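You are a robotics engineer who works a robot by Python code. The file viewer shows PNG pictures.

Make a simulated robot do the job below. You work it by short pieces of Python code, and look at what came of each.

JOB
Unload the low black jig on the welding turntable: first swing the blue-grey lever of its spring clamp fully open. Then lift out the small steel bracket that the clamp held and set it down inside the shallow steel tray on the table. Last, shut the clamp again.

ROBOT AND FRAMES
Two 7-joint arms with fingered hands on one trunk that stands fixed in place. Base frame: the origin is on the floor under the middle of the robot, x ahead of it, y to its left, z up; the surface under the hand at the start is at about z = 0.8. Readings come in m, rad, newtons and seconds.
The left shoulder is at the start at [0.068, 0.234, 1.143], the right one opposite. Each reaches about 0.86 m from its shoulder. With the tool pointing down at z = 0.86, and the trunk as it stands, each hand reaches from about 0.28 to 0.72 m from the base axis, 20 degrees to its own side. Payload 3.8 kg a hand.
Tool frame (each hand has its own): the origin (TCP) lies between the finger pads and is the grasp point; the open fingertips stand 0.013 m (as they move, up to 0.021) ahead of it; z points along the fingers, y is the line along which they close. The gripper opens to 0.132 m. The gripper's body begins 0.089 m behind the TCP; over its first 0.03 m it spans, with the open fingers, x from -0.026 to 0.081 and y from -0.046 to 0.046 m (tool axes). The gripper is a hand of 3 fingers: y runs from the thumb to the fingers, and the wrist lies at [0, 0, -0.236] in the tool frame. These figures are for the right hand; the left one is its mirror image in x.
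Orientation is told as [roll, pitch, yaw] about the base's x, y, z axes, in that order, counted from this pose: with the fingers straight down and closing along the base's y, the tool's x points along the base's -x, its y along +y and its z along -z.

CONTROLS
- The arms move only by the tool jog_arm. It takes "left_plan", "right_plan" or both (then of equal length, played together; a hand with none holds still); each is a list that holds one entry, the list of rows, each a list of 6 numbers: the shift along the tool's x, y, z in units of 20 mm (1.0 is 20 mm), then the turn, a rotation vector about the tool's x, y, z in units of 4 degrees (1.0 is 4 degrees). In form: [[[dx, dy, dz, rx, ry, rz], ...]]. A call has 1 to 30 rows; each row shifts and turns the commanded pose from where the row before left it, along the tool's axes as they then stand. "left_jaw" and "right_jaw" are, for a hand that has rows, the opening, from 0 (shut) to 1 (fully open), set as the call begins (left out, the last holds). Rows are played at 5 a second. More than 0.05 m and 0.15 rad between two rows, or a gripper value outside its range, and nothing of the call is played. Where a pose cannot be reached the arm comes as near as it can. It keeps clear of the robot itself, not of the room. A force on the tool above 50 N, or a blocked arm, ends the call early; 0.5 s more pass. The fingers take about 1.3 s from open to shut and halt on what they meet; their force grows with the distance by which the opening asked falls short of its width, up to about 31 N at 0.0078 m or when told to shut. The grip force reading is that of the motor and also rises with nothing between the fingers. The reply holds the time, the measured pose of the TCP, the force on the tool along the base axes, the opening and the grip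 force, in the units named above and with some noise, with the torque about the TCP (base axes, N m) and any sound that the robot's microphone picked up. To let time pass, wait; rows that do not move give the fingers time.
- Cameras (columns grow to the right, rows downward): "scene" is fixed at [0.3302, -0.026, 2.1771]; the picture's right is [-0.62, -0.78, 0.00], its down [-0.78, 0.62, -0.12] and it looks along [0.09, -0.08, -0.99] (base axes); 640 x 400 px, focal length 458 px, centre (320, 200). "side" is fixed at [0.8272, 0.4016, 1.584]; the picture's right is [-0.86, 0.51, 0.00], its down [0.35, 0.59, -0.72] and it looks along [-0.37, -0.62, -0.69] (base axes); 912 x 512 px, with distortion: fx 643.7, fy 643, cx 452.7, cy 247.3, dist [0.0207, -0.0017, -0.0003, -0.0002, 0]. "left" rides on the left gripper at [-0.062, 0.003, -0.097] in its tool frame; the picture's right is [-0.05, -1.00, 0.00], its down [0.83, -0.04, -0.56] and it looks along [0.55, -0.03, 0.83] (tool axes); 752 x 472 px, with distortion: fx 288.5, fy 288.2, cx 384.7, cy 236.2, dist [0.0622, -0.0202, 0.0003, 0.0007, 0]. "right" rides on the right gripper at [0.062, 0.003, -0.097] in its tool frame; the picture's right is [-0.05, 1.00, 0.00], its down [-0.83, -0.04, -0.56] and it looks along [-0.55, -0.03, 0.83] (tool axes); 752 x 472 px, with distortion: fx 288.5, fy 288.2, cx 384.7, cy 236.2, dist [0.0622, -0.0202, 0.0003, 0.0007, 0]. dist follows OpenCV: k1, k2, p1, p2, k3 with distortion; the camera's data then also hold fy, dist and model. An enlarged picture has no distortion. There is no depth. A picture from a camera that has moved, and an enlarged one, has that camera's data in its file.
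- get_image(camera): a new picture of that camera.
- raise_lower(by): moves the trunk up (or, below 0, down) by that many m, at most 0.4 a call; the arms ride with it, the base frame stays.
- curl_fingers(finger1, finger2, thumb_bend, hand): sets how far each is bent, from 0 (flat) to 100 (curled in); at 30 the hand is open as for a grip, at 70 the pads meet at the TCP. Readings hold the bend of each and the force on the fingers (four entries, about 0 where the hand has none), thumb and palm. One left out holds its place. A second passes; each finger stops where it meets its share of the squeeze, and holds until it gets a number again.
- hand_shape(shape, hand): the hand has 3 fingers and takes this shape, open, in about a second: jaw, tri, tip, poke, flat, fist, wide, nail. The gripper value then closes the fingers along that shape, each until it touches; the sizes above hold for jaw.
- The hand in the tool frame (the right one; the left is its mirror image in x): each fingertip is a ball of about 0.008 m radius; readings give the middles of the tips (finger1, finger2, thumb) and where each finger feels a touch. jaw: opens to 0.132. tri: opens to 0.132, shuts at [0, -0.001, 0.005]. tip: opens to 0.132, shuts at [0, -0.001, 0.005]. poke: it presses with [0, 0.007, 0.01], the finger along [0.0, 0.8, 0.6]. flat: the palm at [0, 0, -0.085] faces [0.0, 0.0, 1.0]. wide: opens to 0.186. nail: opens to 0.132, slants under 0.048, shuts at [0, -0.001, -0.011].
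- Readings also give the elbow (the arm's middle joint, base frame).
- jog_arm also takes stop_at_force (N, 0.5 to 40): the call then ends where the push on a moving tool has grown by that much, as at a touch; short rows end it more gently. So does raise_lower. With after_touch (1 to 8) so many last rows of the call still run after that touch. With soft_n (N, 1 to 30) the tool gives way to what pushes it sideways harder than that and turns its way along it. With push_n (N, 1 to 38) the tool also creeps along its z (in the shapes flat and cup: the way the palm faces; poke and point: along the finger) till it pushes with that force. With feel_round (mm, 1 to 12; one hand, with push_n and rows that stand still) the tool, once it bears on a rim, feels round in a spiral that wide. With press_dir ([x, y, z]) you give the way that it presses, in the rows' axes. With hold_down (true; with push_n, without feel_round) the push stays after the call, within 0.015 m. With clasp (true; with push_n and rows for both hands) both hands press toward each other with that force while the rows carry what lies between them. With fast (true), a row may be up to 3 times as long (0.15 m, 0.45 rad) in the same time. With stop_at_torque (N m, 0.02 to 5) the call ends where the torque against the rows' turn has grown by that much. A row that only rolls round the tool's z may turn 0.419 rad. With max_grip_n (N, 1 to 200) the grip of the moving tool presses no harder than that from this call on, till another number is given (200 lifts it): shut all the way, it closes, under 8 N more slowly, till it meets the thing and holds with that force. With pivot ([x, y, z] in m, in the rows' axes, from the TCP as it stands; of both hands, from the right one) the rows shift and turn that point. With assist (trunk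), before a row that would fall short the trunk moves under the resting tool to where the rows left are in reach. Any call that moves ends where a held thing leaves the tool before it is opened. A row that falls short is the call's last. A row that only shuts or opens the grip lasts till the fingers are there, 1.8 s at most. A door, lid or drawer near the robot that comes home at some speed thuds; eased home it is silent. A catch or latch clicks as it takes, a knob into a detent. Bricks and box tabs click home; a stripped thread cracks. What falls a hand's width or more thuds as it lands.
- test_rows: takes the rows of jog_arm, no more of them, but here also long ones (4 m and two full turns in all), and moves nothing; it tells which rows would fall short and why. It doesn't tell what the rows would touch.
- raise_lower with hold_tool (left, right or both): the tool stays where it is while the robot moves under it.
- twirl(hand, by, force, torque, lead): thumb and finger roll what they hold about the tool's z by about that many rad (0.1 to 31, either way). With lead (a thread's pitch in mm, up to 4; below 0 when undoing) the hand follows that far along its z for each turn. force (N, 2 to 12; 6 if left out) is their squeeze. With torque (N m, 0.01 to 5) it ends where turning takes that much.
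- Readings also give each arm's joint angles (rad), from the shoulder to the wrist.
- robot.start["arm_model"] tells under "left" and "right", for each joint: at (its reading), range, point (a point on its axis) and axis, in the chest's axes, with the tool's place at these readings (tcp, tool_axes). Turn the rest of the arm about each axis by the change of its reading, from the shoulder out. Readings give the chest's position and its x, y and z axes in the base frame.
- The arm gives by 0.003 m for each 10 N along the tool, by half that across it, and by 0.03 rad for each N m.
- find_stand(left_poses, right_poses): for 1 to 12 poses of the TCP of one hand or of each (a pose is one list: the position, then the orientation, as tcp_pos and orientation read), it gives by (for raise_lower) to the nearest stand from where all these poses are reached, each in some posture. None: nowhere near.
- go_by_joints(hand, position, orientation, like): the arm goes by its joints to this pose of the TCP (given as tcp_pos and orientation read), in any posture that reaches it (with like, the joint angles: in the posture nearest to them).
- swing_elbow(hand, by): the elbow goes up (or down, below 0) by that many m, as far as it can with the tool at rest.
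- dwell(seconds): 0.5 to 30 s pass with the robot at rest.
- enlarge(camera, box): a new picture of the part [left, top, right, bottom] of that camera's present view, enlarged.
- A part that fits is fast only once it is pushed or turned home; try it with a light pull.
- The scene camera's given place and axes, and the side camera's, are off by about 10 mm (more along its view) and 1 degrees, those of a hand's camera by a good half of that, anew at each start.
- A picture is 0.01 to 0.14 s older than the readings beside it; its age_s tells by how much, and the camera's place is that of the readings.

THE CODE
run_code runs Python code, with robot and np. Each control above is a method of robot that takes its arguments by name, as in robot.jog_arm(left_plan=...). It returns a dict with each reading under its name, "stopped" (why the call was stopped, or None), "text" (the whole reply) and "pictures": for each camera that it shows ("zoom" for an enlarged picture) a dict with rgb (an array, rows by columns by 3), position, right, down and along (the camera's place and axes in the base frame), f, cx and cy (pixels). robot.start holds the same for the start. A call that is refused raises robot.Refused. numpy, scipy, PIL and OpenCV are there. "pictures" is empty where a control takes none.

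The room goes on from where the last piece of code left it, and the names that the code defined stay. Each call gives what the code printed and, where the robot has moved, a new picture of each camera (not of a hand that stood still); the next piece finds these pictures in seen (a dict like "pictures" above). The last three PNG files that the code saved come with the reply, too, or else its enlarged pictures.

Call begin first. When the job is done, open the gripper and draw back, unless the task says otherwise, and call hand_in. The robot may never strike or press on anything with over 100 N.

Request:
begin()

```text
The code runs in /workdir/runs/start0.
clock: 0.0
left_tcp_pos: [0.4389, 0.0289, 1.0539]
left_orientation: [0.001, -0.001, 0.002]
left_ft_force: [-0.1, 0.3, 0.1]
left_ft_torque: [0.01, 0.02, 0.0]
left_grip_width: 0.1318
left_grasp_force: 0.1
left_shape: jaw
left_bend: [30.0, 30.0, 30.0]
left_finger forces: [0.0, 0.0, 0.0, 0.1, 0.0, 0.0]
left_fingertips: [[-0.0124, 0.0735, 0.005], [0.0117, 0.0745, 0.0049], [0.0005, -0.0757, 0.0043]]
left_joint angles: [2.119, 0.813, -1.215, 1.724, -1.248, 1.707, -0.152]
left_elbow: [0.3661, 0.311, 1.243]
right_tcp_pos: [0.3501, -0.2642, 1.1741]
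right_orientation: [-0.002, -0.001, -0.001]
right_ft_force: [-1.0, 0.5, 0.6]
right_ft_torque: [0.02, -0.01, -0.02]
right_grip_width: 0.1317
right_grasp_force: 0.1
right_shape: jaw
right_bend: [30.0, 30.0, 30.0]
right_finger forces: [0.0, 0.0, 0.1, 0.0, 0.1, 0.0]
right_fingertips: [[0.0125, 0.0744, 0.0044], [-0.0121, 0.074, 0.0056], [-0.0003, -0.0753, 0.004]]
right_joint angles: [0.164, 2.377, 0.723, 1.847, -0.703, 1.681, 2.325]
right_elbow: [0.1243, -0.4508, 1.3569]
trunk travel left (down, up): [-0.425, 0.057]
chest position: [0.0217, 0.0001, 1.129]
chest axes: [[0.9395, 0.0, -0.3425], [0.0, 1.0, 0.0], [0.3425, 0.0, 0.9395]]
at 0 s; pictures: scene, right, left, side
```

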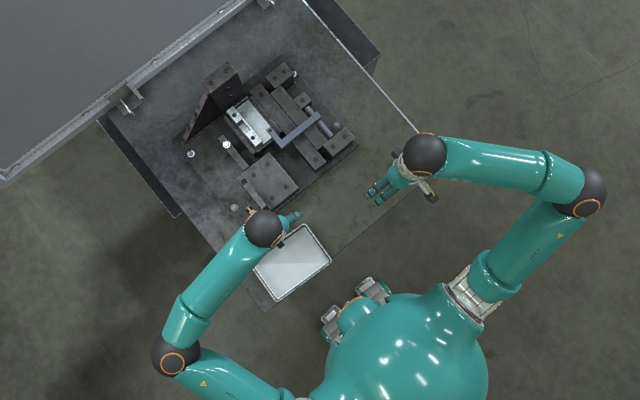

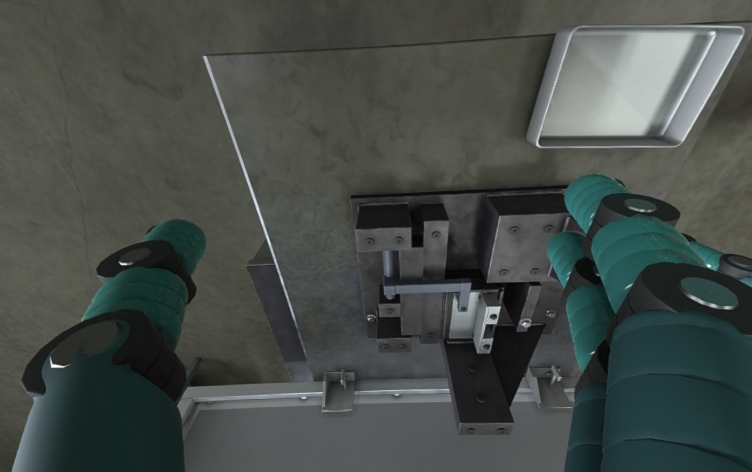

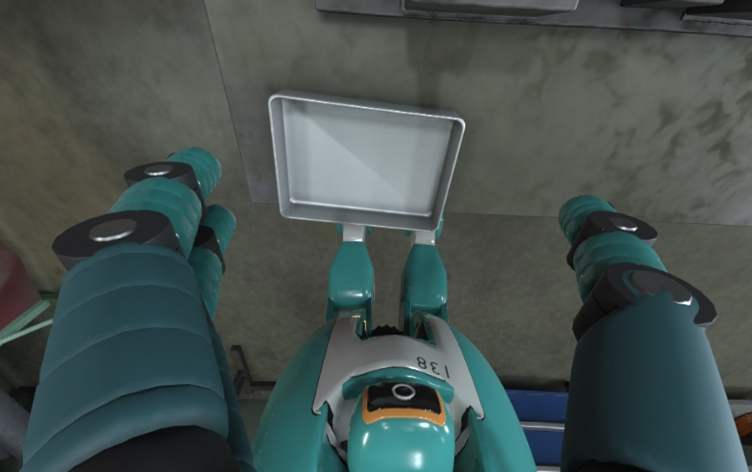

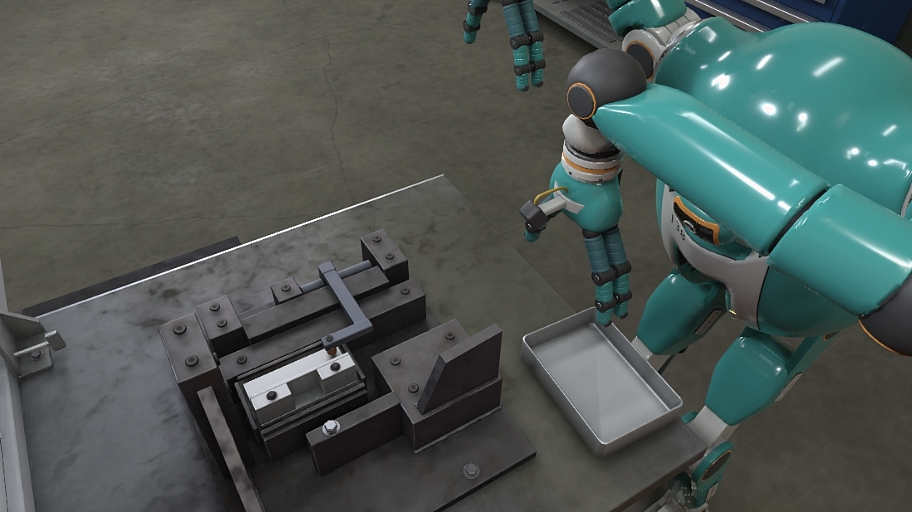

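```python
from PIL import Image
import cv2
print(robot.start.keys())
print({k:(v if k!='rgb' else v.shape) for k,v in robot.start['pictures']['side'].items()})
z1=robot.enlarge(camera='side',box=[200,220,440,460])
z2=robot.enlarge(camera='scene',box=[200,60,360,200])
z3=robot.enlarge(camera='right',box=[340,190,560,400])
for z in (z1,z2,z3): print({k:(v if k!='rgb' else v.shape) for k,v in z['pictures']['zoom'].items()})
```

```text
dict_keys(['stopped', 'text', 'clock', 'left_tcp_pos', 'left_orientation', 'left_ft_force', 'left_ft_torque', 'left_grip_width', 'left_grasp_force', 'left_shape', 'left_bend', 'left_finger forces', 'left_fingertips', 'left_joint angles', 'left_elbow', 'right_tcp_pos', 'right_orientation', 'right_ft_force', 'right_ft_torque', 'right_grip_width', 'right_grasp_force', 'right_shape', 'right_bend', 'right_finger forces', 'right_fingertips', 'right_joint angles', 'right_elbow', 'trunk travel left (down, up)', 'chest position', 'chest axes', 'pictures', 'arm_model'])
{'position': array([0.8272, 0.4016, 1.584 ]), 'right': array([-0.8589,  0.5121,  0.    ]), 'down': array([ 0.3541,  0.5939, -0.7224]), 'along': array([-0.37  , -0.6205, -0.6914]), 'f': 643.7, 'cx': 452.7, 'cy': 247.3, 'fy': 643.0, 'dist': array([ 0.0207, -0.0017, -0.0003, -0.0002,  0.    ]), 'model': 'radial', 'age_s': 0.094, 'rgb': (512, 912, 3)}
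{'position': array([0.8272, 0.4016, 1.584 ]), 'right': array([-0.8589,  0.5121,  0.    ]), 'down': array([ 0.3541,  0.5939, -0.7224]), 'along': array([-0.37  , -0.6205, -0.6914]), 'f': 1379.1, 'cx': 739.2, 'cy': 58.5, 'age_s': 0.094, 'rgb': (514, 912, 3)}
{'position': array([ 0.3302, -0.026 ,  2.1771]), 'right': array([-0.6235, -0.7818,  0.    ]), 'down': array([-0.7761,  0.6189, -0.1209]), 'along': array([ 0.0945, -0.0754, -0.9927]), 'f': 1309.1, 'cx': 434.3, 'cy': 400.0, 'age_s': 0.094, 'rgb': (400, 640, 3)}
{'position': array([ 0.2887, -0.2611,  1.2714]), 'right': array([0.0521, 0.9986, 0.0015]), 'down': array([ 0.8303, -0.0441,  0.5555]), 'along': array([ 0.5548, -0.0277, -0.8315]), 'f': 657.1, 'cx': 231.2, 'cy': 105.0, 'age_s': 0.04, 'rgb': (472, 752, 3)}
at 0 s; pictures: 002_zoom.png, 003_zoom.png, 004_zoom.png
```

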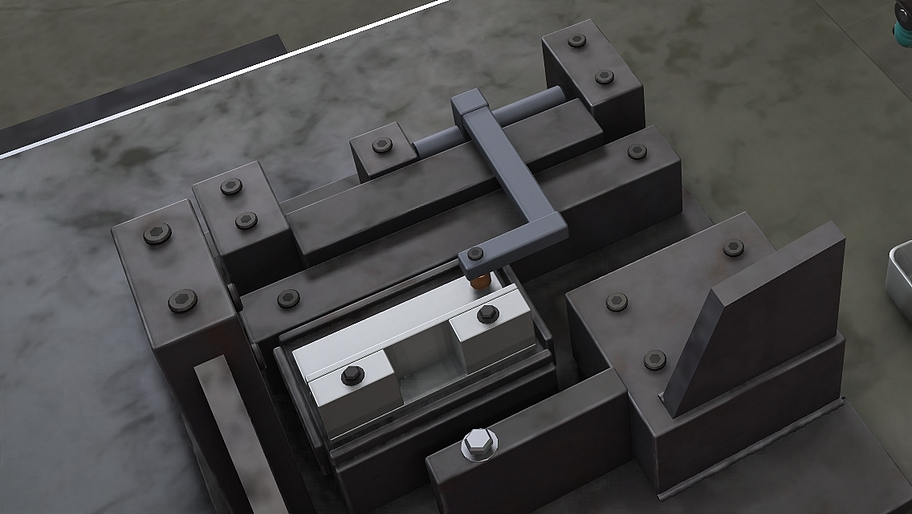

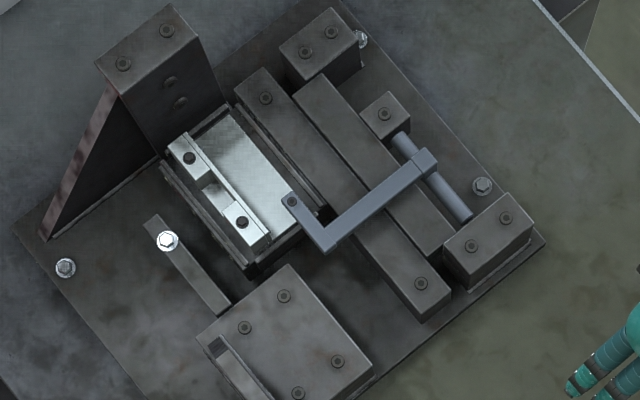

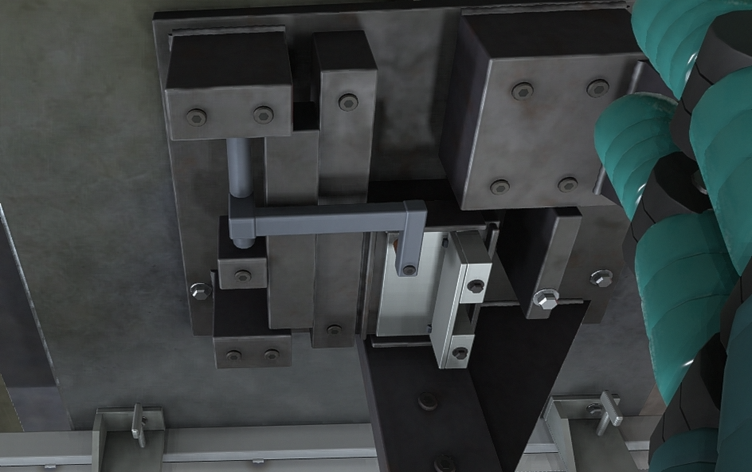

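```python
from scipy.spatial.transform import Rotation as Rot
def ray(p,u,v):
    f=p['f']; fy=p.get('fy',f)
    if 'dist' in p and p['dist'] is not None:
        K=np.array([[f,0,p['cx']],[0,fy,p['cy']],[0,0,1]])
        xy=cv2.undistortPoints(np.array([[[u,v]]],float),K,np.array(p['dist'],float))[0,0]
    else: xy=np.array([(u-p['cx'])/f,(v-p['cy'])/fy])
    d=np.array(p['right'])*xy[0]+np.array(p['down'])*xy[1]+np.array(p['along'])
    return np.array(p['position'],float),d/np.linalg.norm(d)
def onz(p,u,v,z):
    o,d=ray(p,u,v); return o+d*(z-o[2])/d[2]
def tri(*obs):
    A=np.zeros((3,3));b=np.zeros(3);rs=[]
    for p,u,v in obs:
        o,d=ray(p,u,v);M=np.eye(3)-np.outer(d,d);A+=M;b+=M@o;rs.append((o,M))
    X=np.linalg.solve(A,b)
    return X.round(4),[round(float(np.linalg.norm(M@(X-o))),4) for o,M in rs]
def proj(p,X):
    X=np.array(X,float)-p['position']
    c=np.array([X@p['right'],X@p['down'],X@p['along']])
    f=p['f']; fy=p.get('fy',f)
    K=np.array([[f,0,p['cx']],[0,fy,p['cy']],[0,0,1]])
    return cv2.projectPoints(c[None],np.zeros(3),np.zeros(3),K,np.array(p.get('dist',np.zeros(5)),float))[0].ravel()
Z1,Z2,Z3=[z['pictures']['zoom'] for z in (z1,z2,z3)]
print('pad screw',tri((Z1,475,253),(Z2,291,201),(Z3,409,269)))
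print('hub',tri((Z1,469,100),(Z2,425,160),(Z3,242,220)))
print('elbow',tri((Z1,555,222),(Z2,326,241),(Z3,415,211)))
print('bolt a',tri((Z1,487,313),(Z2,242,222),(Z3,476,286)))
print('bolt b',tri((Z1,352,374),(Z2,189,157),(Z3,460,353)))
print('hex',tri((Z1,480,441),(Z2,166,240),(Z3,546,300)))
print('bearing scr',tri((Z1,382,144),(Z2,385,114),(Z3,243,276)))
z4=robot.enlarge(camera='side',box=[230,320,380,440])
z5=robot.enlarge(camera='scene',box=[220,90,300,160])
z6=robot.enlarge(camera='right',box=[430,270,520,370])
```

```text
pad screw (array([ 0.6954, -0.1378,  0.9088]), [0.0009, 0.0026, 0.002])
hub (array([ 0.6452, -0.2694,  0.9009]), [0.0018, 0.0032, 0.0024])
elbow (array([ 0.6411, -0.139 ,  0.9027]), [0.0015, 0.0024, 0.002])
bolt a (array([ 0.7076, -0.086 ,  0.9173]), [0.001, 0.0025, 0.0017])
bolt b (array([ 0.7911, -0.086 ,  0.9188]), [0.0011, 0.0032, 0.003])
hex (array([ 0.7435, -0.0174,  0.9047]), [0.0013, 0.0034, 0.0025])
bearing scr (array([ 0.7109, -0.2694,  0.895 ]), [0.0013, 0.0031, 0.0034])
at 0 s; pictures: 005_zoom.png, 006_zoom.png, 007_zoom.png
```

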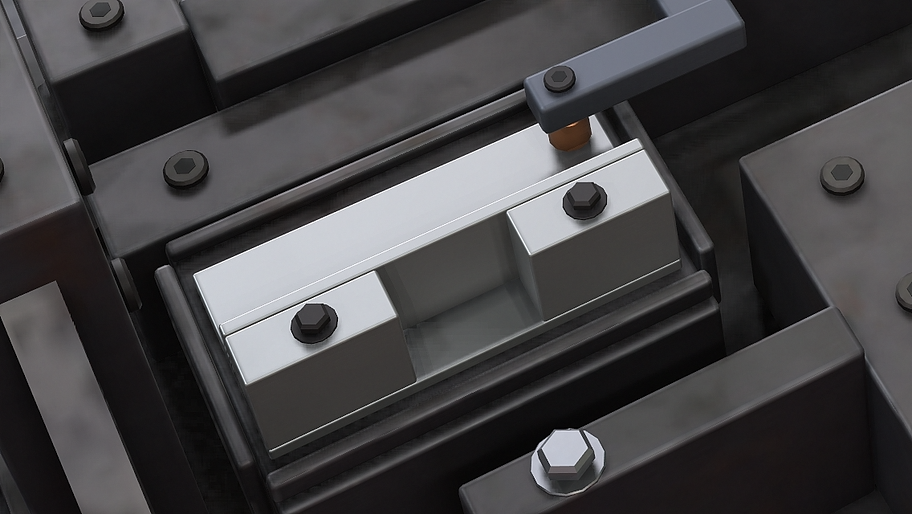

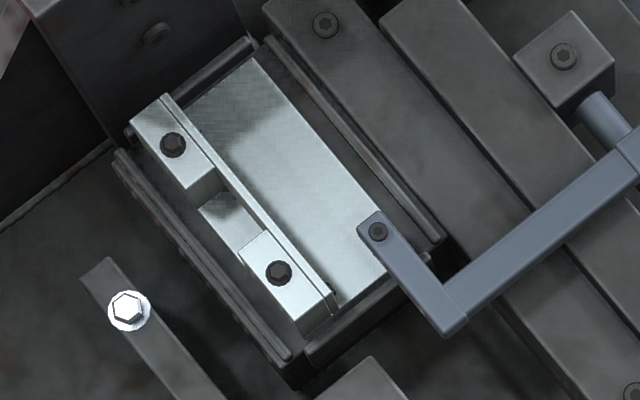

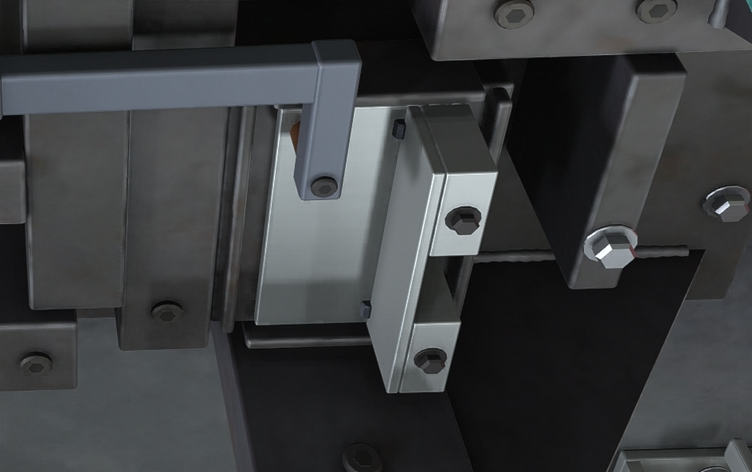

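```python
Z4,Z5,Z6=[z['pictures']['zoom'] for z in (z4,z5,z6)]
S0=robot.start['pictures']
print('web top near -y',tri((Z4,639,140),(Z5,333,291),(Z6,434,174)))
print('web top far -y',tri((Z4,220,326),(Z5,167,93),(Z6,389,392)))
print('block near +y corner',tri((Z4,669,191),(Z5,297,322),(Z6,496,174)))
print('block far +y corner',tri((Z4,246,385),(Z5,130,120),(Z6,445,391)))
print('block a inner +y',tri((Z4,532,254),(Z5,238,252),(Z6,479,255)))
print('block b inner +y',tri((Z4,397,316),(Z5,183,188),(Z6,458,323)))
print('base far -y',tri((Z4,194,274),(Z5,254,57),(Z6,256,323)))
print('base near -y',tri((Z5,400,268),(Z6,277,108)))
print('post screws',tri((Z1,157,233),(Z2,166,30),(S0['right'],471,431)),tri((Z1,182,300),(Z2,124,63),(S0['right'],501,431)))
print('big block screws',tri((Z1,616,301),(Z2,284,296),(Z3,500,187)),tri((Z1,733,247),(Z2,338,362),(Z3,522,90)),tri((Z1,654,359),(Z2,245,328),(Z3,568,185)))
print('near bearing screws',tri((Z1,577,40),(Z2,506,218),(Z3,196,117)),tri((Z1,604,76),(Z2,471,246),(Z3,263,115)))
print('rail screws',tri((Z1,637,151),(Z2,421,283),(Z3,348,102)),tri((Z1,288,298),(Z2,265,97),(Z3,334,329)))
print('tray',tri((S0['side'],524,338),(S0['left'],463,120),(S0['right'],530,144)),tri((S0['side'],603,444),(S0['left'],272,95),(S0['right'],681,145)),tri((S0['side'],682,404),(S0['left'],283,215),(S0['right'],745,28)),tri((S0['side'],594,308),(S0['left'],436,230),(S0['right'],574,27)))
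print(robot.start['arm_model'])
```

```text
web top near -y (array([ 0.6843, -0.1003,  0.9143]), [0.0002, 0.0014, 0.0014])
web top far -y (array([ 0.814 , -0.0994,  0.9166]), [0.0009, 0.0031, 0.0033])
block near +y corner (array([ 0.6838, -0.0775,  0.9152]), [0.0009, 0.0027, 0.0019])
block far +y corner (array([ 0.8139, -0.0764,  0.9173]), [0.001, 0.0029, 0.0029])
block a inner +y (array([ 0.7283, -0.0766,  0.9166]), [0.0003, 0.0022, 0.002])
block b inner +y (array([ 0.7702, -0.0766,  0.9164]), [0.0012, 0.0036, 0.0035])
base far -y (array([ 0.8145, -0.1483,  0.8803]), [0.0013, 0.0036, 0.0035])
base near -y (array([ 0.6876, -0.1433,  0.8701]), [0.0081, 0.0081])
post screws (array([ 0.8562, -0.1371,  1.0328]), [0.0032, 0.0038, 0.0052]) (array([ 0.8556, -0.0876,  1.0334]), [0.0027, 0.0029, 0.0045])
big block screws (array([ 0.6298, -0.073 ,  0.8898]), [0.0023, 0.002, 0.0004]) (array([ 0.5443, -0.0735,  0.8874]), [0.0036, 0.0019, 0.0019]) (array([ 0.6291, -0.0229,  0.8911]), [0.0032, 0.0028, 0.0004])
near bearing screws (array([ 0.5505, -0.2968,  0.8926]), [0.0009, 0.0023, 0.0021]) (array([ 0.5505, -0.2507,  0.894 ]), [0.0006, 0.0017, 0.0013])
rail screws (array([ 0.5559, -0.1897,  0.8751]), [0.0013, 0.0009, 0.0008]) (array([ 0.8054, -0.1881,  0.8799]), [0.002, 0.0044, 0.0037])
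tray (array([ 0.4331, -0.0536,  0.8307]), [0.0006, 0.0046, 0.0049]) (array([0.4472, 0.1422, 0.843 ]), [0.0043, 0.008, 0.0118]) (array([0.313 , 0.1506, 0.8395]), [0.0076, 0.0057, 0.013]) (array([ 0.3006, -0.0434,  0.8352]), [0.008, 0.0049, 0.012])
{'left': {'at': [2.11831, 0.8135, -1.21475, 1.72491, -1.24843, 1.70746, -0.15097], 'range': [[-1.15192, 2.96706], [-0.40143, 2.56563], [-2.56563, 2.56563], [0.03491, 2.51327], [-2.86234, 2.86234], [-2.00713, 2.00713], [-3.00197, 3.00197]], 'point': [[0.02, 0.1739, 0.0], [0.0374, 0.2337, 0.0296], [0.1093, 0.2662, 0.0856], [0.2834, 0.3141, 0.2241], [0.3152, 0.2264, 0.2594], [0.3344, 0.0283, 0.2959], [0.3533, 0.0282, 0.2442]], 'axis': [[0.0, -0.9553, -0.2955], [-0.5206, -0.2523, 0.8157], [-0.7437, -0.3354, -0.5784], [0.6342, -0.0798, -0.7691], [-0.0951, 0.9791, -0.1801], [0.9287, 0.1524, 0.3381], [-0.3421, 0.0005, 0.9397]], 'slides': [False, False, False, False, False, False, False], 'tcp': [0.4153, 0.0281, 0.0738], 'tool_axes': [[-0.9397, -0.002, -0.3421], [-0.0017, 1.0, -0.0011], [0.3421, -0.0005, -0.9397]]}, 'right': {'at': [0.16354, 2.37749, 0.72257, 1.84586, -0.70407, 1.67988, 2.32565], 'range': [[-1.15192, 2.96706], [-0.40143, 2.56563], [-2.56563, 2.56563], [0.03491, 2.51327], [-2.86234, 2.86234], [-2.00713, 2.00713], [-3.00197, 3.00197]], 'point': [[0.02, -0.1739, 0.0], [0.0233, -0.2428, 0.0003], [0.0157, -0.3099, 0.0695], [0.017, -0.4514, 0.2478], [0.0812, -0.4023, 0.3062], [0.2113, -0.2646, 0.3772], [0.2302, -0.2645, 0.3256]], 'axis': [[0.0, -0.9553, 0.2955], [-0.9867, -0.0481, -0.1555], [-0.079, -0.6939, 0.7158], [-0.7592, 0.5072, 0.4079], [0.6432, 0.6804, 0.3512], [-0.6431, 0.729, -0.2346], [0.3431, 0.0004, -0.9393]], 'slides': [False, False, False, False, False, False, False], 'tcp': [0.2924, -0.2645, 0.1552], 'tool_axes':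 [[-0.9393, 0.0008, -0.3431], [0.0006, 1.0, 0.0006], [0.3431, 0.0004, -0.9393]]}}
at 0 s; pictures: none, as the robot has not moved
```

```python
R0=np.diag([-1.,1,-1])
def Rof(o): return Rot.from_euler('xyz',o).as_matrix()@R0
def ori(R): return Rot.from_matrix(R@R0).as_euler('xyz')
def Rx(a): return Rot.from_euler('x',a,degrees=True).as_matrix()
def Ry(a): return Rot.from_euler('y',a,degrees=True).as_matrix()
def Rz(a): return Rot.from_euler('z',a,degrees=True).as_matrix()
st=dict(robot.start)
def upd(r):
    for k,v in r.items():
        if k!='pictures': st[k]=v
    return r
def pose(h): return np.array(st[h+'_tcp_pos'],float),Rof(st[h+'_orientation'])
def rows_via(p,R,wps,step=0.02,ang=6):
    rows=[]
    for q,Q in wps:
        q=np.array(q,float)
        rv=Rot.from_matrix(R.T@Q).as_rotvec()
        n=max(1,int(np.ceil(max(np.linalg.norm(q-p)/step,np.degrees(np.linalg.norm(rv))/ang)-1e-6)))
        d=(q-p)/n
        for i in range(n):
            rows.append(list(map(float,np.r_[R.T@d/0.02,np.degrees(rv/n)/4])))
            R=R@Rot.from_rotvec(rv/n).as_matrix()
        p=q
    return rows
def show(h,r=None):
    print(h,'t',st['clock'],'pos',st[h+'_tcp_pos'],'ori',np.degrees(st[h+'_orientation']).round(1),'F',st[h+'_ft_force'],'T',st[h+'_ft_torque'],'w',st[h+'_grip_width'],'g',st[h+'_grasp_force'],'ff',st[h+'_finger forces'],'stopped',st['stopped'])
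def play(h,rows,jaw=None,**kw):
    r=None
    for i in range(0,len(rows),30):
        a={h+'_plan':[rows[i:i+30]]}
        if jaw is not None: a[h+'_jaw']=jaw
        r=upd(robot.jog_arm(**a,**kw))
        if r['stopped']: break
    show(h)
    return r
def go(h,q,Q=None,jaw=None,step=0.025,ang=6,**kw):
    p,R=pose(h)
    return play(h,rows_via(p,R,[(q,R if Q is None else Q)],step,ang),jaw,**kw)
def test(h,wps,step=0.05,ang=15):
    p,R=pose(h)
    rows=rows_via(p,R,wps,step,ang)
    r=robot.test_rows(**{h+'_plan':[rows]})
    print(len(rows),r['text'])
    return r
HY,HZ=-0.269,0.882
def lev(th,r=0.11,x=0.643,up=0.012):
    return np.array([x,HY,HZ])+Rx(th)@np.array([0,r,up])
for yaw in (90,-90):
  for t0 in (0,-30):
    print('yaw',yaw,'t0',t0)
    wps=[(lev(0)+[0,0,0.1],Rx(t0)@Rz(yaw)@R0)]+[(lev(th),Rx(th+t0)@Rz(yaw)@R0) for th in range(0,121,20)]
    test('right',wps,step=0.1,ang=25)
    print(robot.find_stand(right_poses=[list(map(float,np.r_[q,ori(Q)])) for q,Q in wps])['text'])
for h in ('left','right'):
  for yaw in (0,180):
    print(h,yaw,robot.find_stand(**{h+'_poses':[[0.75,-0.09,0.9,0,0,float(np.radians(yaw))],[0.75,-0.09,1.02,0,0,float(np.radians(yaw))]]})['text'])
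```

```text
yaw 90 t0 0
11 right hand would fall short: row 2, 3, 4, 5, 6, 7, 8, 9, 10, 11 (row 2: joint 2 at its end (1 is at the shoulder); short by 0.018 m and 0.087 rad; the last pose is in reach with the trunk moved by -0.2 m; with assist the robot looks for a place from which the rows are in reach)
right fingertips at the last pose, as now bent (base frame): [[0.57, -0.324, 0.963], [0.57, -0.336, 0.984], [0.719, -0.331, 0.973]]
by: None
yaw 90 t0 -30
11 right hand would fall short: row 2, 3, 4, 5, 6, 7, 8, 9, 10, 11 (row 2: joint 2 at its end (1 is at the shoulder); short by 0.074 m and 0.349 rad; the last pose is in reach with the trunk moved by -0.25 m; with assist the robot looks for a place from which the rows are in reach)
right fingertips at the last pose, as now bent (base frame): [[0.57, -0.329, 0.959], [0.57, -0.329, 0.983], [0.719, -0.33, 0.971]]
solution.py:74: UserWarning: Gimbal lock detected. Setting third angle to zero since it is not possible to uniquely determine all angles.
by: None
yaw -90 t0 0
11 right hand would fall short: row 2, 3, 4, 5, 6, 7, 8, 9, 10, 11 (row 2: joint 2, 7 at its end (1 is at the shoulder); short by 0.025 m and 0.105 rad; the last pose is in reach with the trunk moved by -0.2 m; with assist the robot looks for a place from which the rows are in reach)
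right fingertips at the last pose, as now bent (base frame): [[0.718, -0.336, 0.984], [0.718, -0.324, 0.963], [0.569, -0.331, 0.973]]
by: None
yaw -90 t0 -30
11 right hand would fall short: row 2, 3, 4, 5, 6, 7, 8, 9, 10, 11 (row 2: joint 2, 7 at its end (1 is at the shoulder); short by 0.05 m and 0.244 rad; the last pose is in reach with the trunk moved by -0.25 m; with assist the robot looks for a place from which the rows are in reach)
right fingertips at the last pose, as now bent (base frame): [[0.718, -0.329, 0.983], [0.718, -0.329, 0.959], [0.569, -0.33, 0.971]]
by: None
left 0 by: None
left 180 by: None
right 0 by: None
right 180 by: None
at 0 s; pictures: scene, side
```

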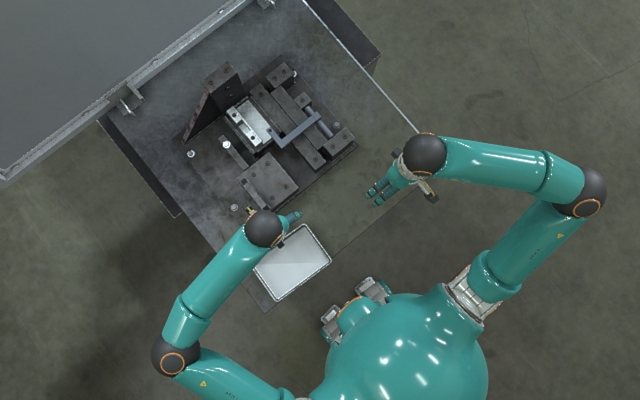

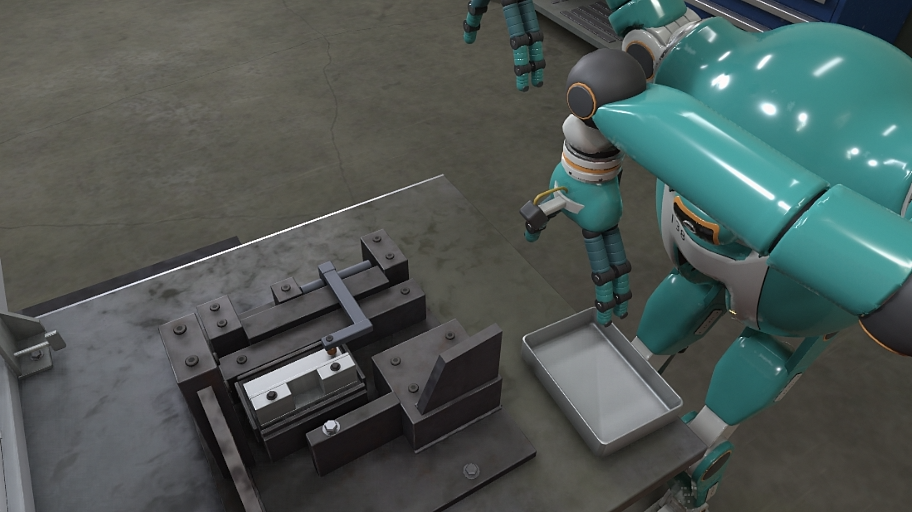

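```python
import warnings; warnings.filterwarnings('ignore')
def P(q,Q): return list(map(float,np.r_[q,ori(Q)]))
def fs(h,wps): 
    return robot.find_stand(**{h+'_poses':[P(q,Q) for q,Q in wps]})['text']
import time
t=time.time()
for h in ('left','right'):
  for lean in (0,10,20,30):
    Q=Ry(-lean)@R0
    print(h,'bracket lean',lean,fs(h,[([0.75,-0.09,0.9],Q)]),fs(h,[([0.75,-0.09,0.9],Q),([0.73,-0.09,0.99],Q)]))
for yaw in (90,-90):
  for th in (0,30,60,90,120):
    print('lever',yaw,th,[fs('right',[(lev(th),Rx(th+t0)@Rz(yaw)@R0)]) for t0 in (0,-30)])
print(time.time()-t)
```

```text
left bracket lean 0 by: None by: None
left bracket lean 10 by: None by: None
left bracket lean 20 by: None by: None
left bracket lean 30 by: None by: None
right bracket lean 0 by: None by: None
right bracket lean 10 by: None by: None
right bracket lean 20 by: None by: None
right bracket lean 30 by: -0.1 by: -0.1
lever 90 0 ['by: -0.1', 'by: None']
lever 90 30 ['by: -0.1', 'by: None']
lever 90 60 ['by: None', 'by: None']
lever 90 90 ['by: None', 'by: None']
lever 90 120 ['by: None', 'by: None']
lever -90 0 ['by: -0.1', 'by: None']
lever -90 30 ['by: -0.1', 'by: None']
lever -90 60 ['by: None', 'by: None']
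lever -90 90 ['by: None', 'by: None']
lever -90 120 ['by: None', 'by: None']
4.029372215270996
at 0 s; pictures: scene, side
```

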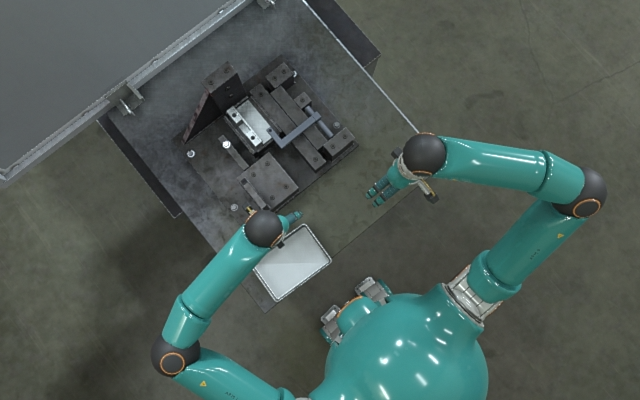

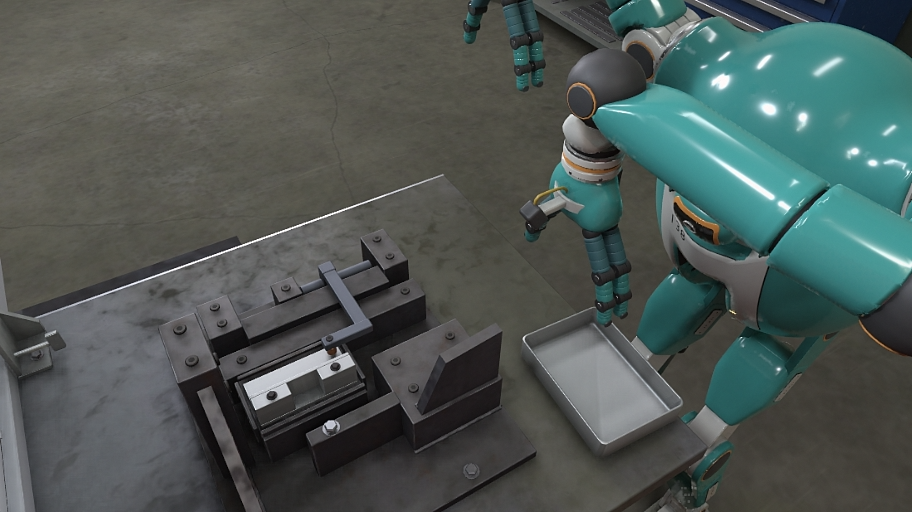

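```python
go('left',[0.36,0.30,1.10],step=0.04)
r=upd(robot.raise_lower(by=-0.1,hold_tool='both'))
print(r['text'])
```

```text
left t 2.2 pos [0.3594, 0.2991, 1.1008] ori [-0.1  0.1  0.1] F [-1.0, -0.8, 0.1] T [0.02, -0.01, 0.08] w 0.1318 g 0.1 ff [0.0, 0.0, 0.0, 0.1, 0.1, 0.0] stopped None
clock: 5.3
left_tcp_pos: [0.3596, 0.2993, 1.1006]
left_orientation: [0.001, -0.001, 0.002]
left_ft_force: [-0.4, -0.4, -1.0]
left_ft_torque: [-0.03, 0.01, 0.03]
left_grip_width: 0.1318
left_grasp_force: 0.1
left_shape: jaw
left_bend: [30.0, 30.0, 30.0]
left_finger forces: [0.0, 0.0, 0.0, 0.0, 0.0, 0.0]
left_fingertips: [[-0.0124, 0.0735, 0.005], [0.0117, 0.0745, 0.0049], [0.0005, -0.0757, 0.0043]]
left_joint angles: [2.794, 1.696, -1.491, 1.969, -0.89, 2.012, -0.576]
left_elbow: [0.1982, 0.5063, 1.196]
left hand out of reach, approached as far as the arm can: row 1
right_tcp_pos: [0.3511, -0.2633, 1.1742]
right_orientation: [0.0, -0.003, -0.001]
right_ft_force: [-0.2, -0.1, -1.1]
right_ft_torque: [-0.02, 0.02, -0.02]
right_grip_width: 0.1317
right_grasp_force: 0.1
right_shape: jaw
right_bend: [30.0, 30.0, 30.0]
right_finger forces: [0.0, 0.0, 0.0, 0.0, 0.1, 0.0]
right_fingertips: [[0.0125, 0.0744, 0.0044], [-0.0121, 0.074, 0.0056], [-0.0003, -0.0753, 0.004]]
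right_joint angles: [0.408, 2.433, 0.831, 1.606, -0.639, 1.965, 2.349]
right_elbow: [0.1499, -0.439, 1.2741]
trunk travel left (down, up): [-0.339, 0.143]
chest position: [0.0476, -0.0005, 1.0391]
chest axes: [[0.8679, 0.0, -0.4968], [0.0, 1.0, 0.0], [0.4968, 0.0, 0.8679]]
at 5 s; pictures: scene, left, side
```

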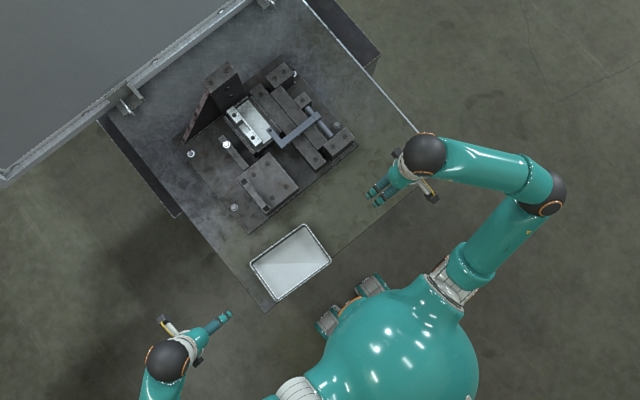

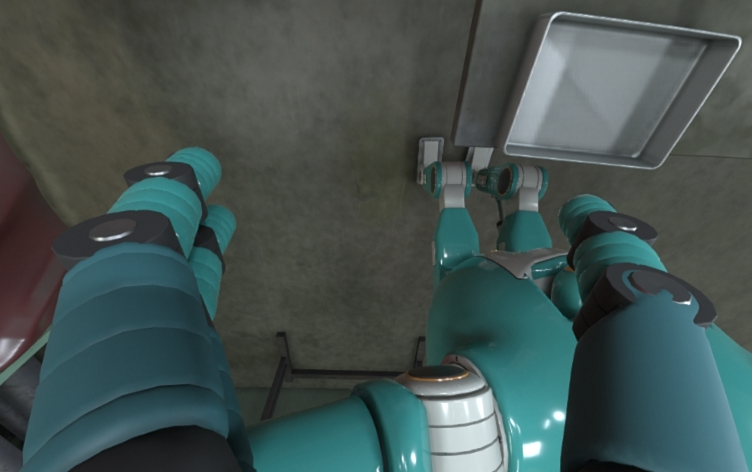

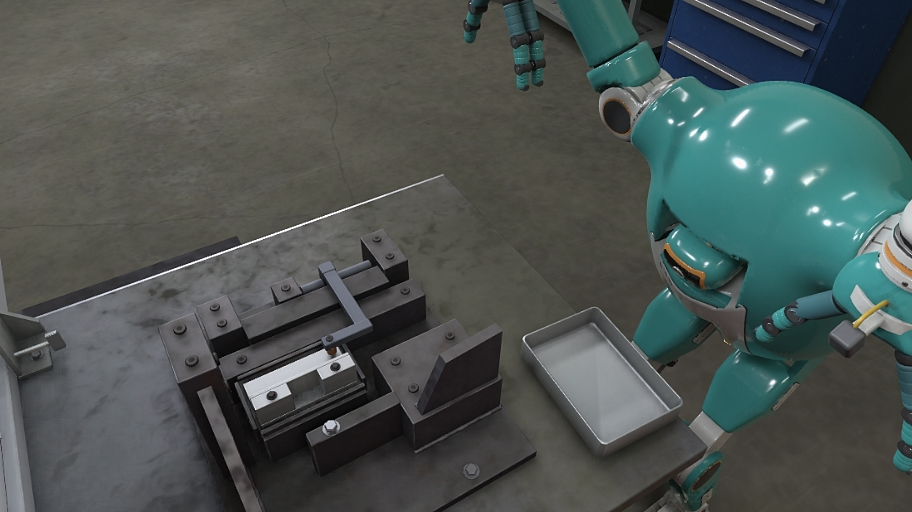

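```python
test('right',[([0.55,-0.19,1.06],Ry(-5)@R0)])
go('right',[0.55,-0.19,1.06],Ry(-5)@R0,step=0.03)
A=robot.get_image(camera='right')['pictures']['right']
print(proj(A,[0.69,-0.14,0.9]))
u,v=proj(A,[0.69,-0.17,0.89])
A1=robot.enlarge(camera='right',box=[int(u-150),int(v-95),int(u+150),int(v+95)])['pictures']['zoom']
print(st['right_joint angles'],st['right_elbow'],st['chest position'])
```

```text
5 right hand would fall short: row 4, 5 (row 4: joint 2 at its end (1 is at the shoulder); short by 0.019 m and 0.0 rad; another posture of the arm reaches the last pose; with assist the robot looks for a place from which the rows are in reach)
right fingertips at the last pose, as now bent (base frame): [[0.538, -0.117, 1.053], [0.562, -0.117, 1.055], [0.55, -0.266, 1.055]]
right t 7.3 pos [0.4969, -0.2127, 1.0895] ori [ 0.2 -3.7 -0.2] F [-0.7, -0.6, -0.7] T [-0.04, 0.02, -0.03] w 0.1317 g 0.1 ff [0.0, 0.0, 0.0, 0.1, 0.1, 0.0] stopped None
[447.2588342  260.09504407]
[-0.478, 2.56, 1.604, 1.396, -1.101, 1.873, 2.402] [0.2799, -0.4027, 1.2106] [0.0486, 0.0007, 1.0392]
at 7 s; pictures: scene, right, side, 064_zoom.png
```

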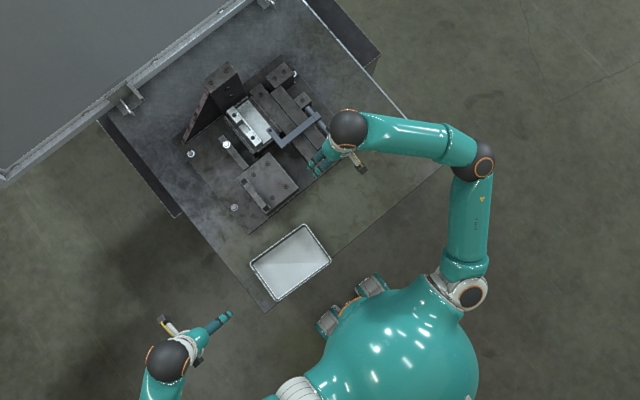

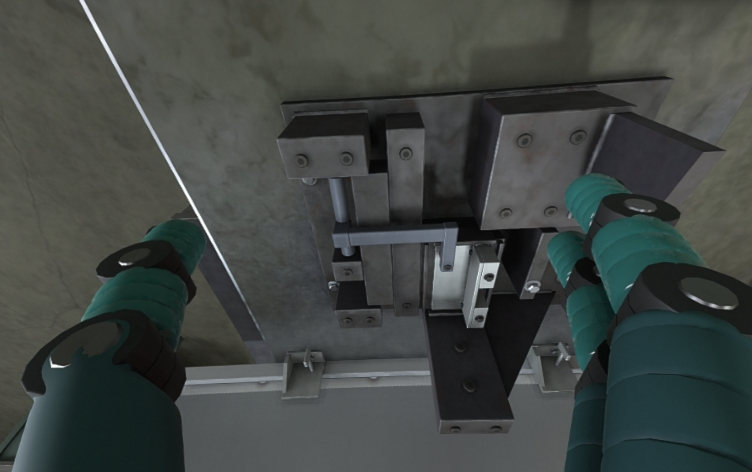

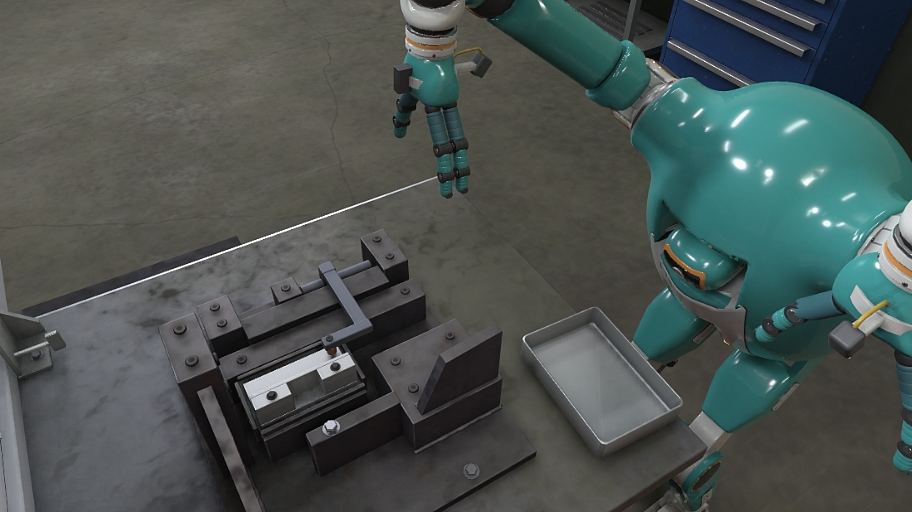

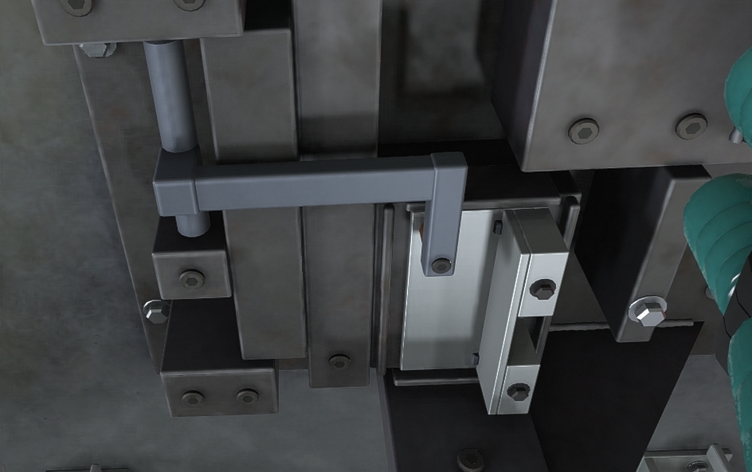

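```python
from scipy.optimize import least_squares
AM=robot.start['arm_model']
def rod(a,t):
    K=np.array([[0,-a[2],a[1]],[a[2],0,-a[0]],[-a[1],a[0],0]])
    return np.eye(3)+np.sin(t)*K+(1-np.cos(t))*K@K
def chest(): return np.array(st['chest position'],float),np.array(st['chest axes'],float).T
def fk(h,q,ch=None,full=False):
    m=AM[h]; R=np.eye(3); t=np.zeros(3); pts=[]
    for i in range(7):
        a=np.array(m['axis'][i]); a=a/np.linalg.norm(a); p=np.array(m['point'][i])
        pts.append(R@p+t)
        Ri=rod(a,q[i]-m['at'][i]); t=R@(p-Ri@p)+t; R=R@Ri
    cp,cR=ch or chest()
    pos=cR@(R@np.array(m['tcp'])+t)+cp; Q=cR@R@np.array(m['tool_axes']).T
    if full: return pos,Q,[cR@x+cp for x in pts]
    return pos,Q
p,Q=fk('right',st['right_joint angles']); print(p,np.degrees(ori(Q)),st['right_tcp_pos'])
def ik(h,pos,Q,q0,ch=None,w=0.002,ref=None):
    rg=np.array(AM[h]['range']); lo=rg[:,0]+0.03; hi=rg[:,1]-0.03
    ref=np.array(q0) if ref is None else np.array(ref)
    def f(q):
        p,R=fk(h,q,ch)
        return np.r_[p-pos,0.2*Rot.from_matrix(R@Q.T).as_rotvec(),w*(q-ref)]
    s=least_squares(f,np.clip(q0,lo+1e-4,hi-1e-4),bounds=(lo,hi),max_nfev=60)
    e=f(s.x)
    return s.x,np.linalg.norm(e[:6])
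def iks(h,pos,Q,n=8,ch=None):
    rg=np.array(AM[h]['range']); out=[]
    rs=np.random.RandomState(0)
    for i in range(n):
        q,e=ik(h,np.array(pos),Q,rs.uniform(rg[:,0],rg[:,1])*0.8,ch,ref=rg.mean(1))
        if e<0.002 and not any(np.abs(q-o).max()<0.2 for o in out): out.append(q)
    return out
t=time.time()
for L in (20,30,45):
  for yaw in (0,180):
    for q in iks('right',[0.75,-0.09,0.9],Ry(-L)@Rz(yaw)@R0): print('br',L,yaw,q.round(2),fk('right',q,full=True)[2][3].round(2))
print(time.time()-t)
print([x.round(3) for x in fk('right',st['right_joint angles'],full=True)[2]])
```

```text
[ 0.49679448 -0.21265684  1.09036396] [ 0.12264622 -3.80094702 -0.19126446] [0.4969, -0.2127, 1.0895]
br 20 0 [ 2.21  0.62 -1.45  0.78 -1.6   1.35  2.23] [ 0.41 -0.25  1.1 ]
br 20 0 [ 2.27 -0.13  1.63  0.78  1.78  1.42  1.41] [ 0.38 -0.07  1.07]
br 20 0 [ 1.92  0.37 -0.35  0.77  0.53 -1.71 -1.12] [ 0.42 -0.21  1.01]
br 20 180 [ 2.22  0.62 -1.46  0.79 -1.59  1.34 -0.9 ] [ 0.41 -0.25  1.1 ]
br 20 180 [ 1.91  0.14  0.26  0.77 -0.12 -1.76  1.77] [ 0.41 -0.15  1.  ]
br 20 180 [ 2.19 -0.12  1.38  0.78  1.98  1.51 -1.7 ] [ 0.38 -0.08  1.05]
br 30 0 [ 2.03  0.71 -1.15  1.11 -2.    1.37  2.42] [ 0.41 -0.29  1.06]
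br 30 0 [ 2.16 -0.3   1.42  1.11  2.    1.37  1.28] [ 0.35 -0.03  1.02]
br 30 0 [ 1.8   0.49 -0.51  1.1   0.61 -1.65 -0.95] [ 0.41 -0.25  0.98]
br 30 180 [ 2.16  0.75 -1.41  1.11 -1.81  1.25 -0.67] [ 0.41 -0.29  1.09]
br 30 180 [ 1.76  0.04  0.31  1.1  -0.25 -1.74  1.71] [ 0.39 -0.14  0.94]
br 30 180 [ 1.94 -0.22  0.94  1.11  2.33  1.56 -1.73] [ 0.36 -0.06  0.98]
br 45 0 [ 1.73  0.68 -0.77  1.41 -2.52  1.44  2.48] [ 0.4  -0.31  0.97]
br 45 0 [ 1.77 -0.37  0.85  1.42  2.41  1.37  1.32] [ 0.33 -0.04  0.92]
br 45 0 [ 1.67  0.6  -0.62  1.41  0.51 -1.5  -0.76] [ 0.4  -0.29  0.95]
br 45 180 [ 2.    0.84 -1.26  1.42 -2.24  1.22 -0.42] [ 0.4  -0.33  1.06]
br 45 180 [ 1.54  0.09  0.08  1.4  -0.15 -1.61  1.82] [ 0.37 -0.17  0.88]
br 45 180 [ 1.62 -0.19  0.48  1.41  2.65  1.51 -1.62] [ 0.34 -0.09  0.89]
br 45 180 [ 1.57 -0.1   0.33  1.4  -0.38 -1.56  1.62] [ 0.35 -0.12  0.88]
4.531132459640503
[array([ 0.066, -0.173,  1.029]), array([ 0.059, -0.242,  1.036]), array([ 0.12 , -0.297,  1.086]), array([ 0.279, -0.401,  1.211]), array([ 0.355, -0.355,  1.257]), array([ 0.481, -0.213,  1.326]), array([ 0.485, -0.213,  1.271])]
at 7 s; pictures: none, as the robot has not moved
```

```python
print('fore near +y',tri((Z1,567,226),(A1,466,166)),'far +y',tri((Z1,467,268),(A1,453,276)),'far -y',tri((Z1,458,252),(A1,424,276)),'near -y',tri((Z1,557,211),(A1,436,166)))
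print('pad screw',tri((Z1,475,253),(A1,441,266)),tri((Z3,409,269),(A1,441,266)),tri((Z5,378,231),(A1,441,266)))
print('bolts',tri((Z4,585,194),(A1,544,290)),tri((Z4,314,316),(A1,519,393)))
print('hub top',tri((Z1,451,98),(A1,157,215)),tri((Z1,477,88),(A1,155,181)),tri((Z1,488,104),(A1,193,181)),tri((Z1,463,114),(A1,195,214)))
def path_ok(h,wps,n=6):
    res=[]
    for q in iks(h,wps[0][0],wps[0][1],n):
        qs=[q];k=0
        for p,Q in wps[1:]:
            q2,e=ik(h,np.array(p),Q,qs[-1],w=0.003)
            if e>0.003 or np.abs(q2-qs[-1]).max()>1.0: break
            qs.append(q2);k+=1
        res.append((k,qs))
    res.sort(key=lambda a:-a[0])
    return res
t=time.time()
ths=list(range(0,121,15))
for yaw in (90,-90):
  for L in (0,10,20):
    for t0 in (0,-25):
      wps=[(lev(th),Rx(th+t0)@Ry(-L)@Rz(yaw)@R0) for th in ths]
      res=path_ok('right',wps,4)
      print('c',yaw,L,t0,[(ths[k],qs[0].round(1).tolist(),qs[-1].round(1).tolist()) for k,qs in res[:1]])
print(time.time()-t)
```

```text
fore near +y (array([ 0.6352, -0.1328,  0.9038]), [0.0003, 0.0003]) far +y (array([ 0.7038, -0.1328,  0.9072]), [0.001, 0.001]) far -y (array([ 0.7037, -0.148 ,  0.9064]), [0.0011, 0.0011]) near -y (array([ 0.635 , -0.1472,  0.9033]), [0.0006, 0.0006])
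pad screw (array([ 0.6952, -0.1401,  0.9083]), [0.0009, 0.0009]) (array([ 0.694 , -0.1407,  0.9101]), [0.0005, 0.0005]) (array([ 0.6969, -0.1381,  0.9059]), [0.0023, 0.0023])
bolts (array([ 0.707 , -0.0878,  0.918 ]), [0.0002, 0.0002]) (array([ 0.7902, -0.0884,  0.9195]), [0.0015, 0.0015])
hub top (array([ 0.6554, -0.2829,  0.9017]), [0.003, 0.003]) (array([ 0.6355, -0.2816,  0.9013]), [0.0017, 0.0017]) (array([ 0.6355, -0.2627,  0.9022]), [0.0021, 0.0021]) (array([ 0.6546, -0.2633,  0.9028]), [0.0033, 0.0033])
c 90 0 0 [(90, [2.1, 0.9, -1.3, 1.1, -1.5, 1.7, 0.7], [1.6, 1.0, -0.6, 0.4, -0.5, 1.8, 0.0])]
c 90 0 -25 [(90, [2.3, 0.6, -1.6, 1.0, -1.6, 1.8, 0.8], [1.8, 1.1, -0.9, 0.6, -0.7, 1.8, 0.1])]
c 90 10 0 [(120, [2.0, 1.0, -1.2, 1.4, -1.6, 1.6, 0.9], [1.3, 0.9, -0.2, 0.4, -0.2, 1.8, 0.1])]
c 90 10 -25 [(120, [2.2, 0.8, -1.5, 1.2, -1.7, 1.8, 0.9], [1.4, 1.1, -0.5, 0.6, -0.3, 1.7, 0.0])]
c 90 20 0 [(120, [1.9, 1.0, -1.1, 1.6, -1.8, 1.6, 1.0], [1.0, 0.9, 0.1, 0.9, -0.4, 1.4, 0.2])]
c 90 20 -25 [(120, [2.1, 0.8, -1.4, 1.5, -1.9, 1.8, 1.0], [1.1, 1.2, -0.3, 1.0, -0.4, 1.3, 0.1])]
c -90 0 0 [(90, [1.9, 0.7, -0.7, 1.1, 1.2, -2.0, 0.7], [1.6, 0.9, 0.1, 0.4, 2.0, -2.0, 0.1])]
c -90 0 -25 [(90, [2.1, 0.6, -1.3, 1.0, 1.3, -2.0, 0.7], [1.7, 1.1, -0.5, 0.6, 2.2, -1.8, 0.2])]
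c -90 10 0 [(120, [1.7, 0.7, -0.5, 1.4, 1.0, -2.0, 0.7], [1.4, 0.7, 0.6, 0.4, 2.1, -1.9, 0.2])]
c -90 10 -25 [(120, [2.0, 0.7, -1.1, 1.2, 1.1, -2.0, 0.8], [1.4, 1.0, 0.0, 0.5, 2.3, -1.8, 0.1])]
c -90 20 0 [(120, [1.6, 0.7, -0.4, 1.6, 0.8, -2.0, 0.7], [1.2, 0.5, 0.9, 0.9, 1.9, -1.7, 0.5])]
c -90 20 -25 [(120, [1.9, 0.8, -1.0, 1.5, 0.9, -2.0, 0.9], [1.2, 0.9, 0.3, 1.0, 2.1, -1.6, 0.3])]
15.399919986724854
at 7 s; pictures: none, as the robot has not moved
```

```python
def plane(p,a,b):
    o,d1=ray(p,*a);_,d2=ray(p,*b);n=np.cross(d1,d2);n/=np.linalg.norm(n);return n,n@o
pl=[plane(Z1,(418,149),(561,95)),plane(A1,(165,45),(193,230)),plane(Z2,(399,139),(466,217)),plane(Z3,(238,140),(243,243))]
for x in (0.6,0.645,0.68):
    Am=np.array([n[1:] for n,c in pl]);b=np.array([c-n[0]*x for n,c in pl])
    print(x,np.linalg.lstsq(Am,b,rcond=None)[0].round(4),np.linalg.solve(Am[:2],b[:2]).round(4))
QL=Ry(-12)@Rz(90)@R0
tgt=np.array([0.50,-0.27,1.07])
q,e=ik('right',tgt,QL,np.array([2.2,1.0,-1.3,1.4,-1.5,1.7,0.9]));print(q.round(2),e)
q0=np.array(st['right_joint angles'])
for s in np.linspace(0,1,9):
    p,Q,pts=fk('right',q0+(q-q0)*s,full=True);print(p.round(3),Q[:,2].round(2),pts[3].round(2),pts[5].round(2))
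```

```text
0.6 [-0.2705  0.8727] [-0.2736  0.8697]
0.645 [-0.2704  0.874 ] [-0.2742  0.8704]
0.68 [-0.2703  0.8749] [-0.2746  0.8709]
[ 2.33  1.47 -1.14  1.78 -1.28  1.87  0.9 ] 1.548116435563012e-05
[ 0.497 -0.213  1.09 ] [ 0.07  0.   -1.  ] [ 0.28 -0.4   1.21] [ 0.48 -0.21  1.33]
[ 0.484 -0.297  1.138] [ 0.2  -0.1  -0.97] [ 0.22 -0.43  1.24] [ 0.44 -0.27  1.37]
[ 0.46  -0.376  1.16 ] [ 0.27 -0.13 -0.96] [ 0.17 -0.47  1.24] [ 0.4  -0.35  1.39]
[ 0.44  -0.434  1.149] [ 0.29 -0.09 -0.95] [ 0.14 -0.5   1.21] [ 0.37 -0.41  1.37]
[ 0.437 -0.458  1.115] [ 0.29  0.01 -0.96] [ 0.13 -0.53  1.17] [ 0.37 -0.46  1.34]
[ 0.453 -0.442  1.079] [ 0.26  0.1  -0.96] [ 0.16 -0.54  1.13] [ 0.39 -0.47  1.31]
[ 0.478 -0.394  1.058] [ 0.22  0.15 -0.96] [ 0.2  -0.53  1.12] [ 0.43 -0.43  1.29]
[ 0.495 -0.33   1.055] [ 0.19  0.12 -0.97] [ 0.24 -0.51  1.13] [ 0.45 -0.36  1.29]
[ 0.5  -0.27  1.07] [ 0.21 -0.   -0.98] [ 0.28 -0.47  1.17] [ 0.45 -0.27  1.3 ]
at 7 s; pictures: none, as the robot has not moved
```

```python
HY,HZ=-0.272,0.872
r=upd(robot.go_by_joints(hand='right',position=list(map(float,tgt)),orientation=list(map(float,ori(QL))),like=list(map(float,q))))
show('right');print(st['right_joint angles'],st['chest position'])
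test('right',[([0.632,-0.165,0.965],QL)])
```

```text
right t 13.4 pos [0.5001, -0.2699, 1.0701] ori [-12.   -0.2  90. ] F [0.1, 0.4, -0.2] T [0.01, 0.01, -0.02] w 0.1317 g 0.2 ff [0.0, 0.1, 0.0, 0.1, 0.0, 0.0] stopped None
[2.267, 1.459, -1.051, 1.778, -1.3, 1.894, 0.906] [0.0481, 0.0, 1.04]
4 every row is in reach
right fingertips at the last pose, as now bent (base frame): [[0.561, -0.178, 0.944], [0.561, -0.154, 0.944], [0.706, -0.166, 0.976]]
at 13 s; pictures: scene, right, side
```

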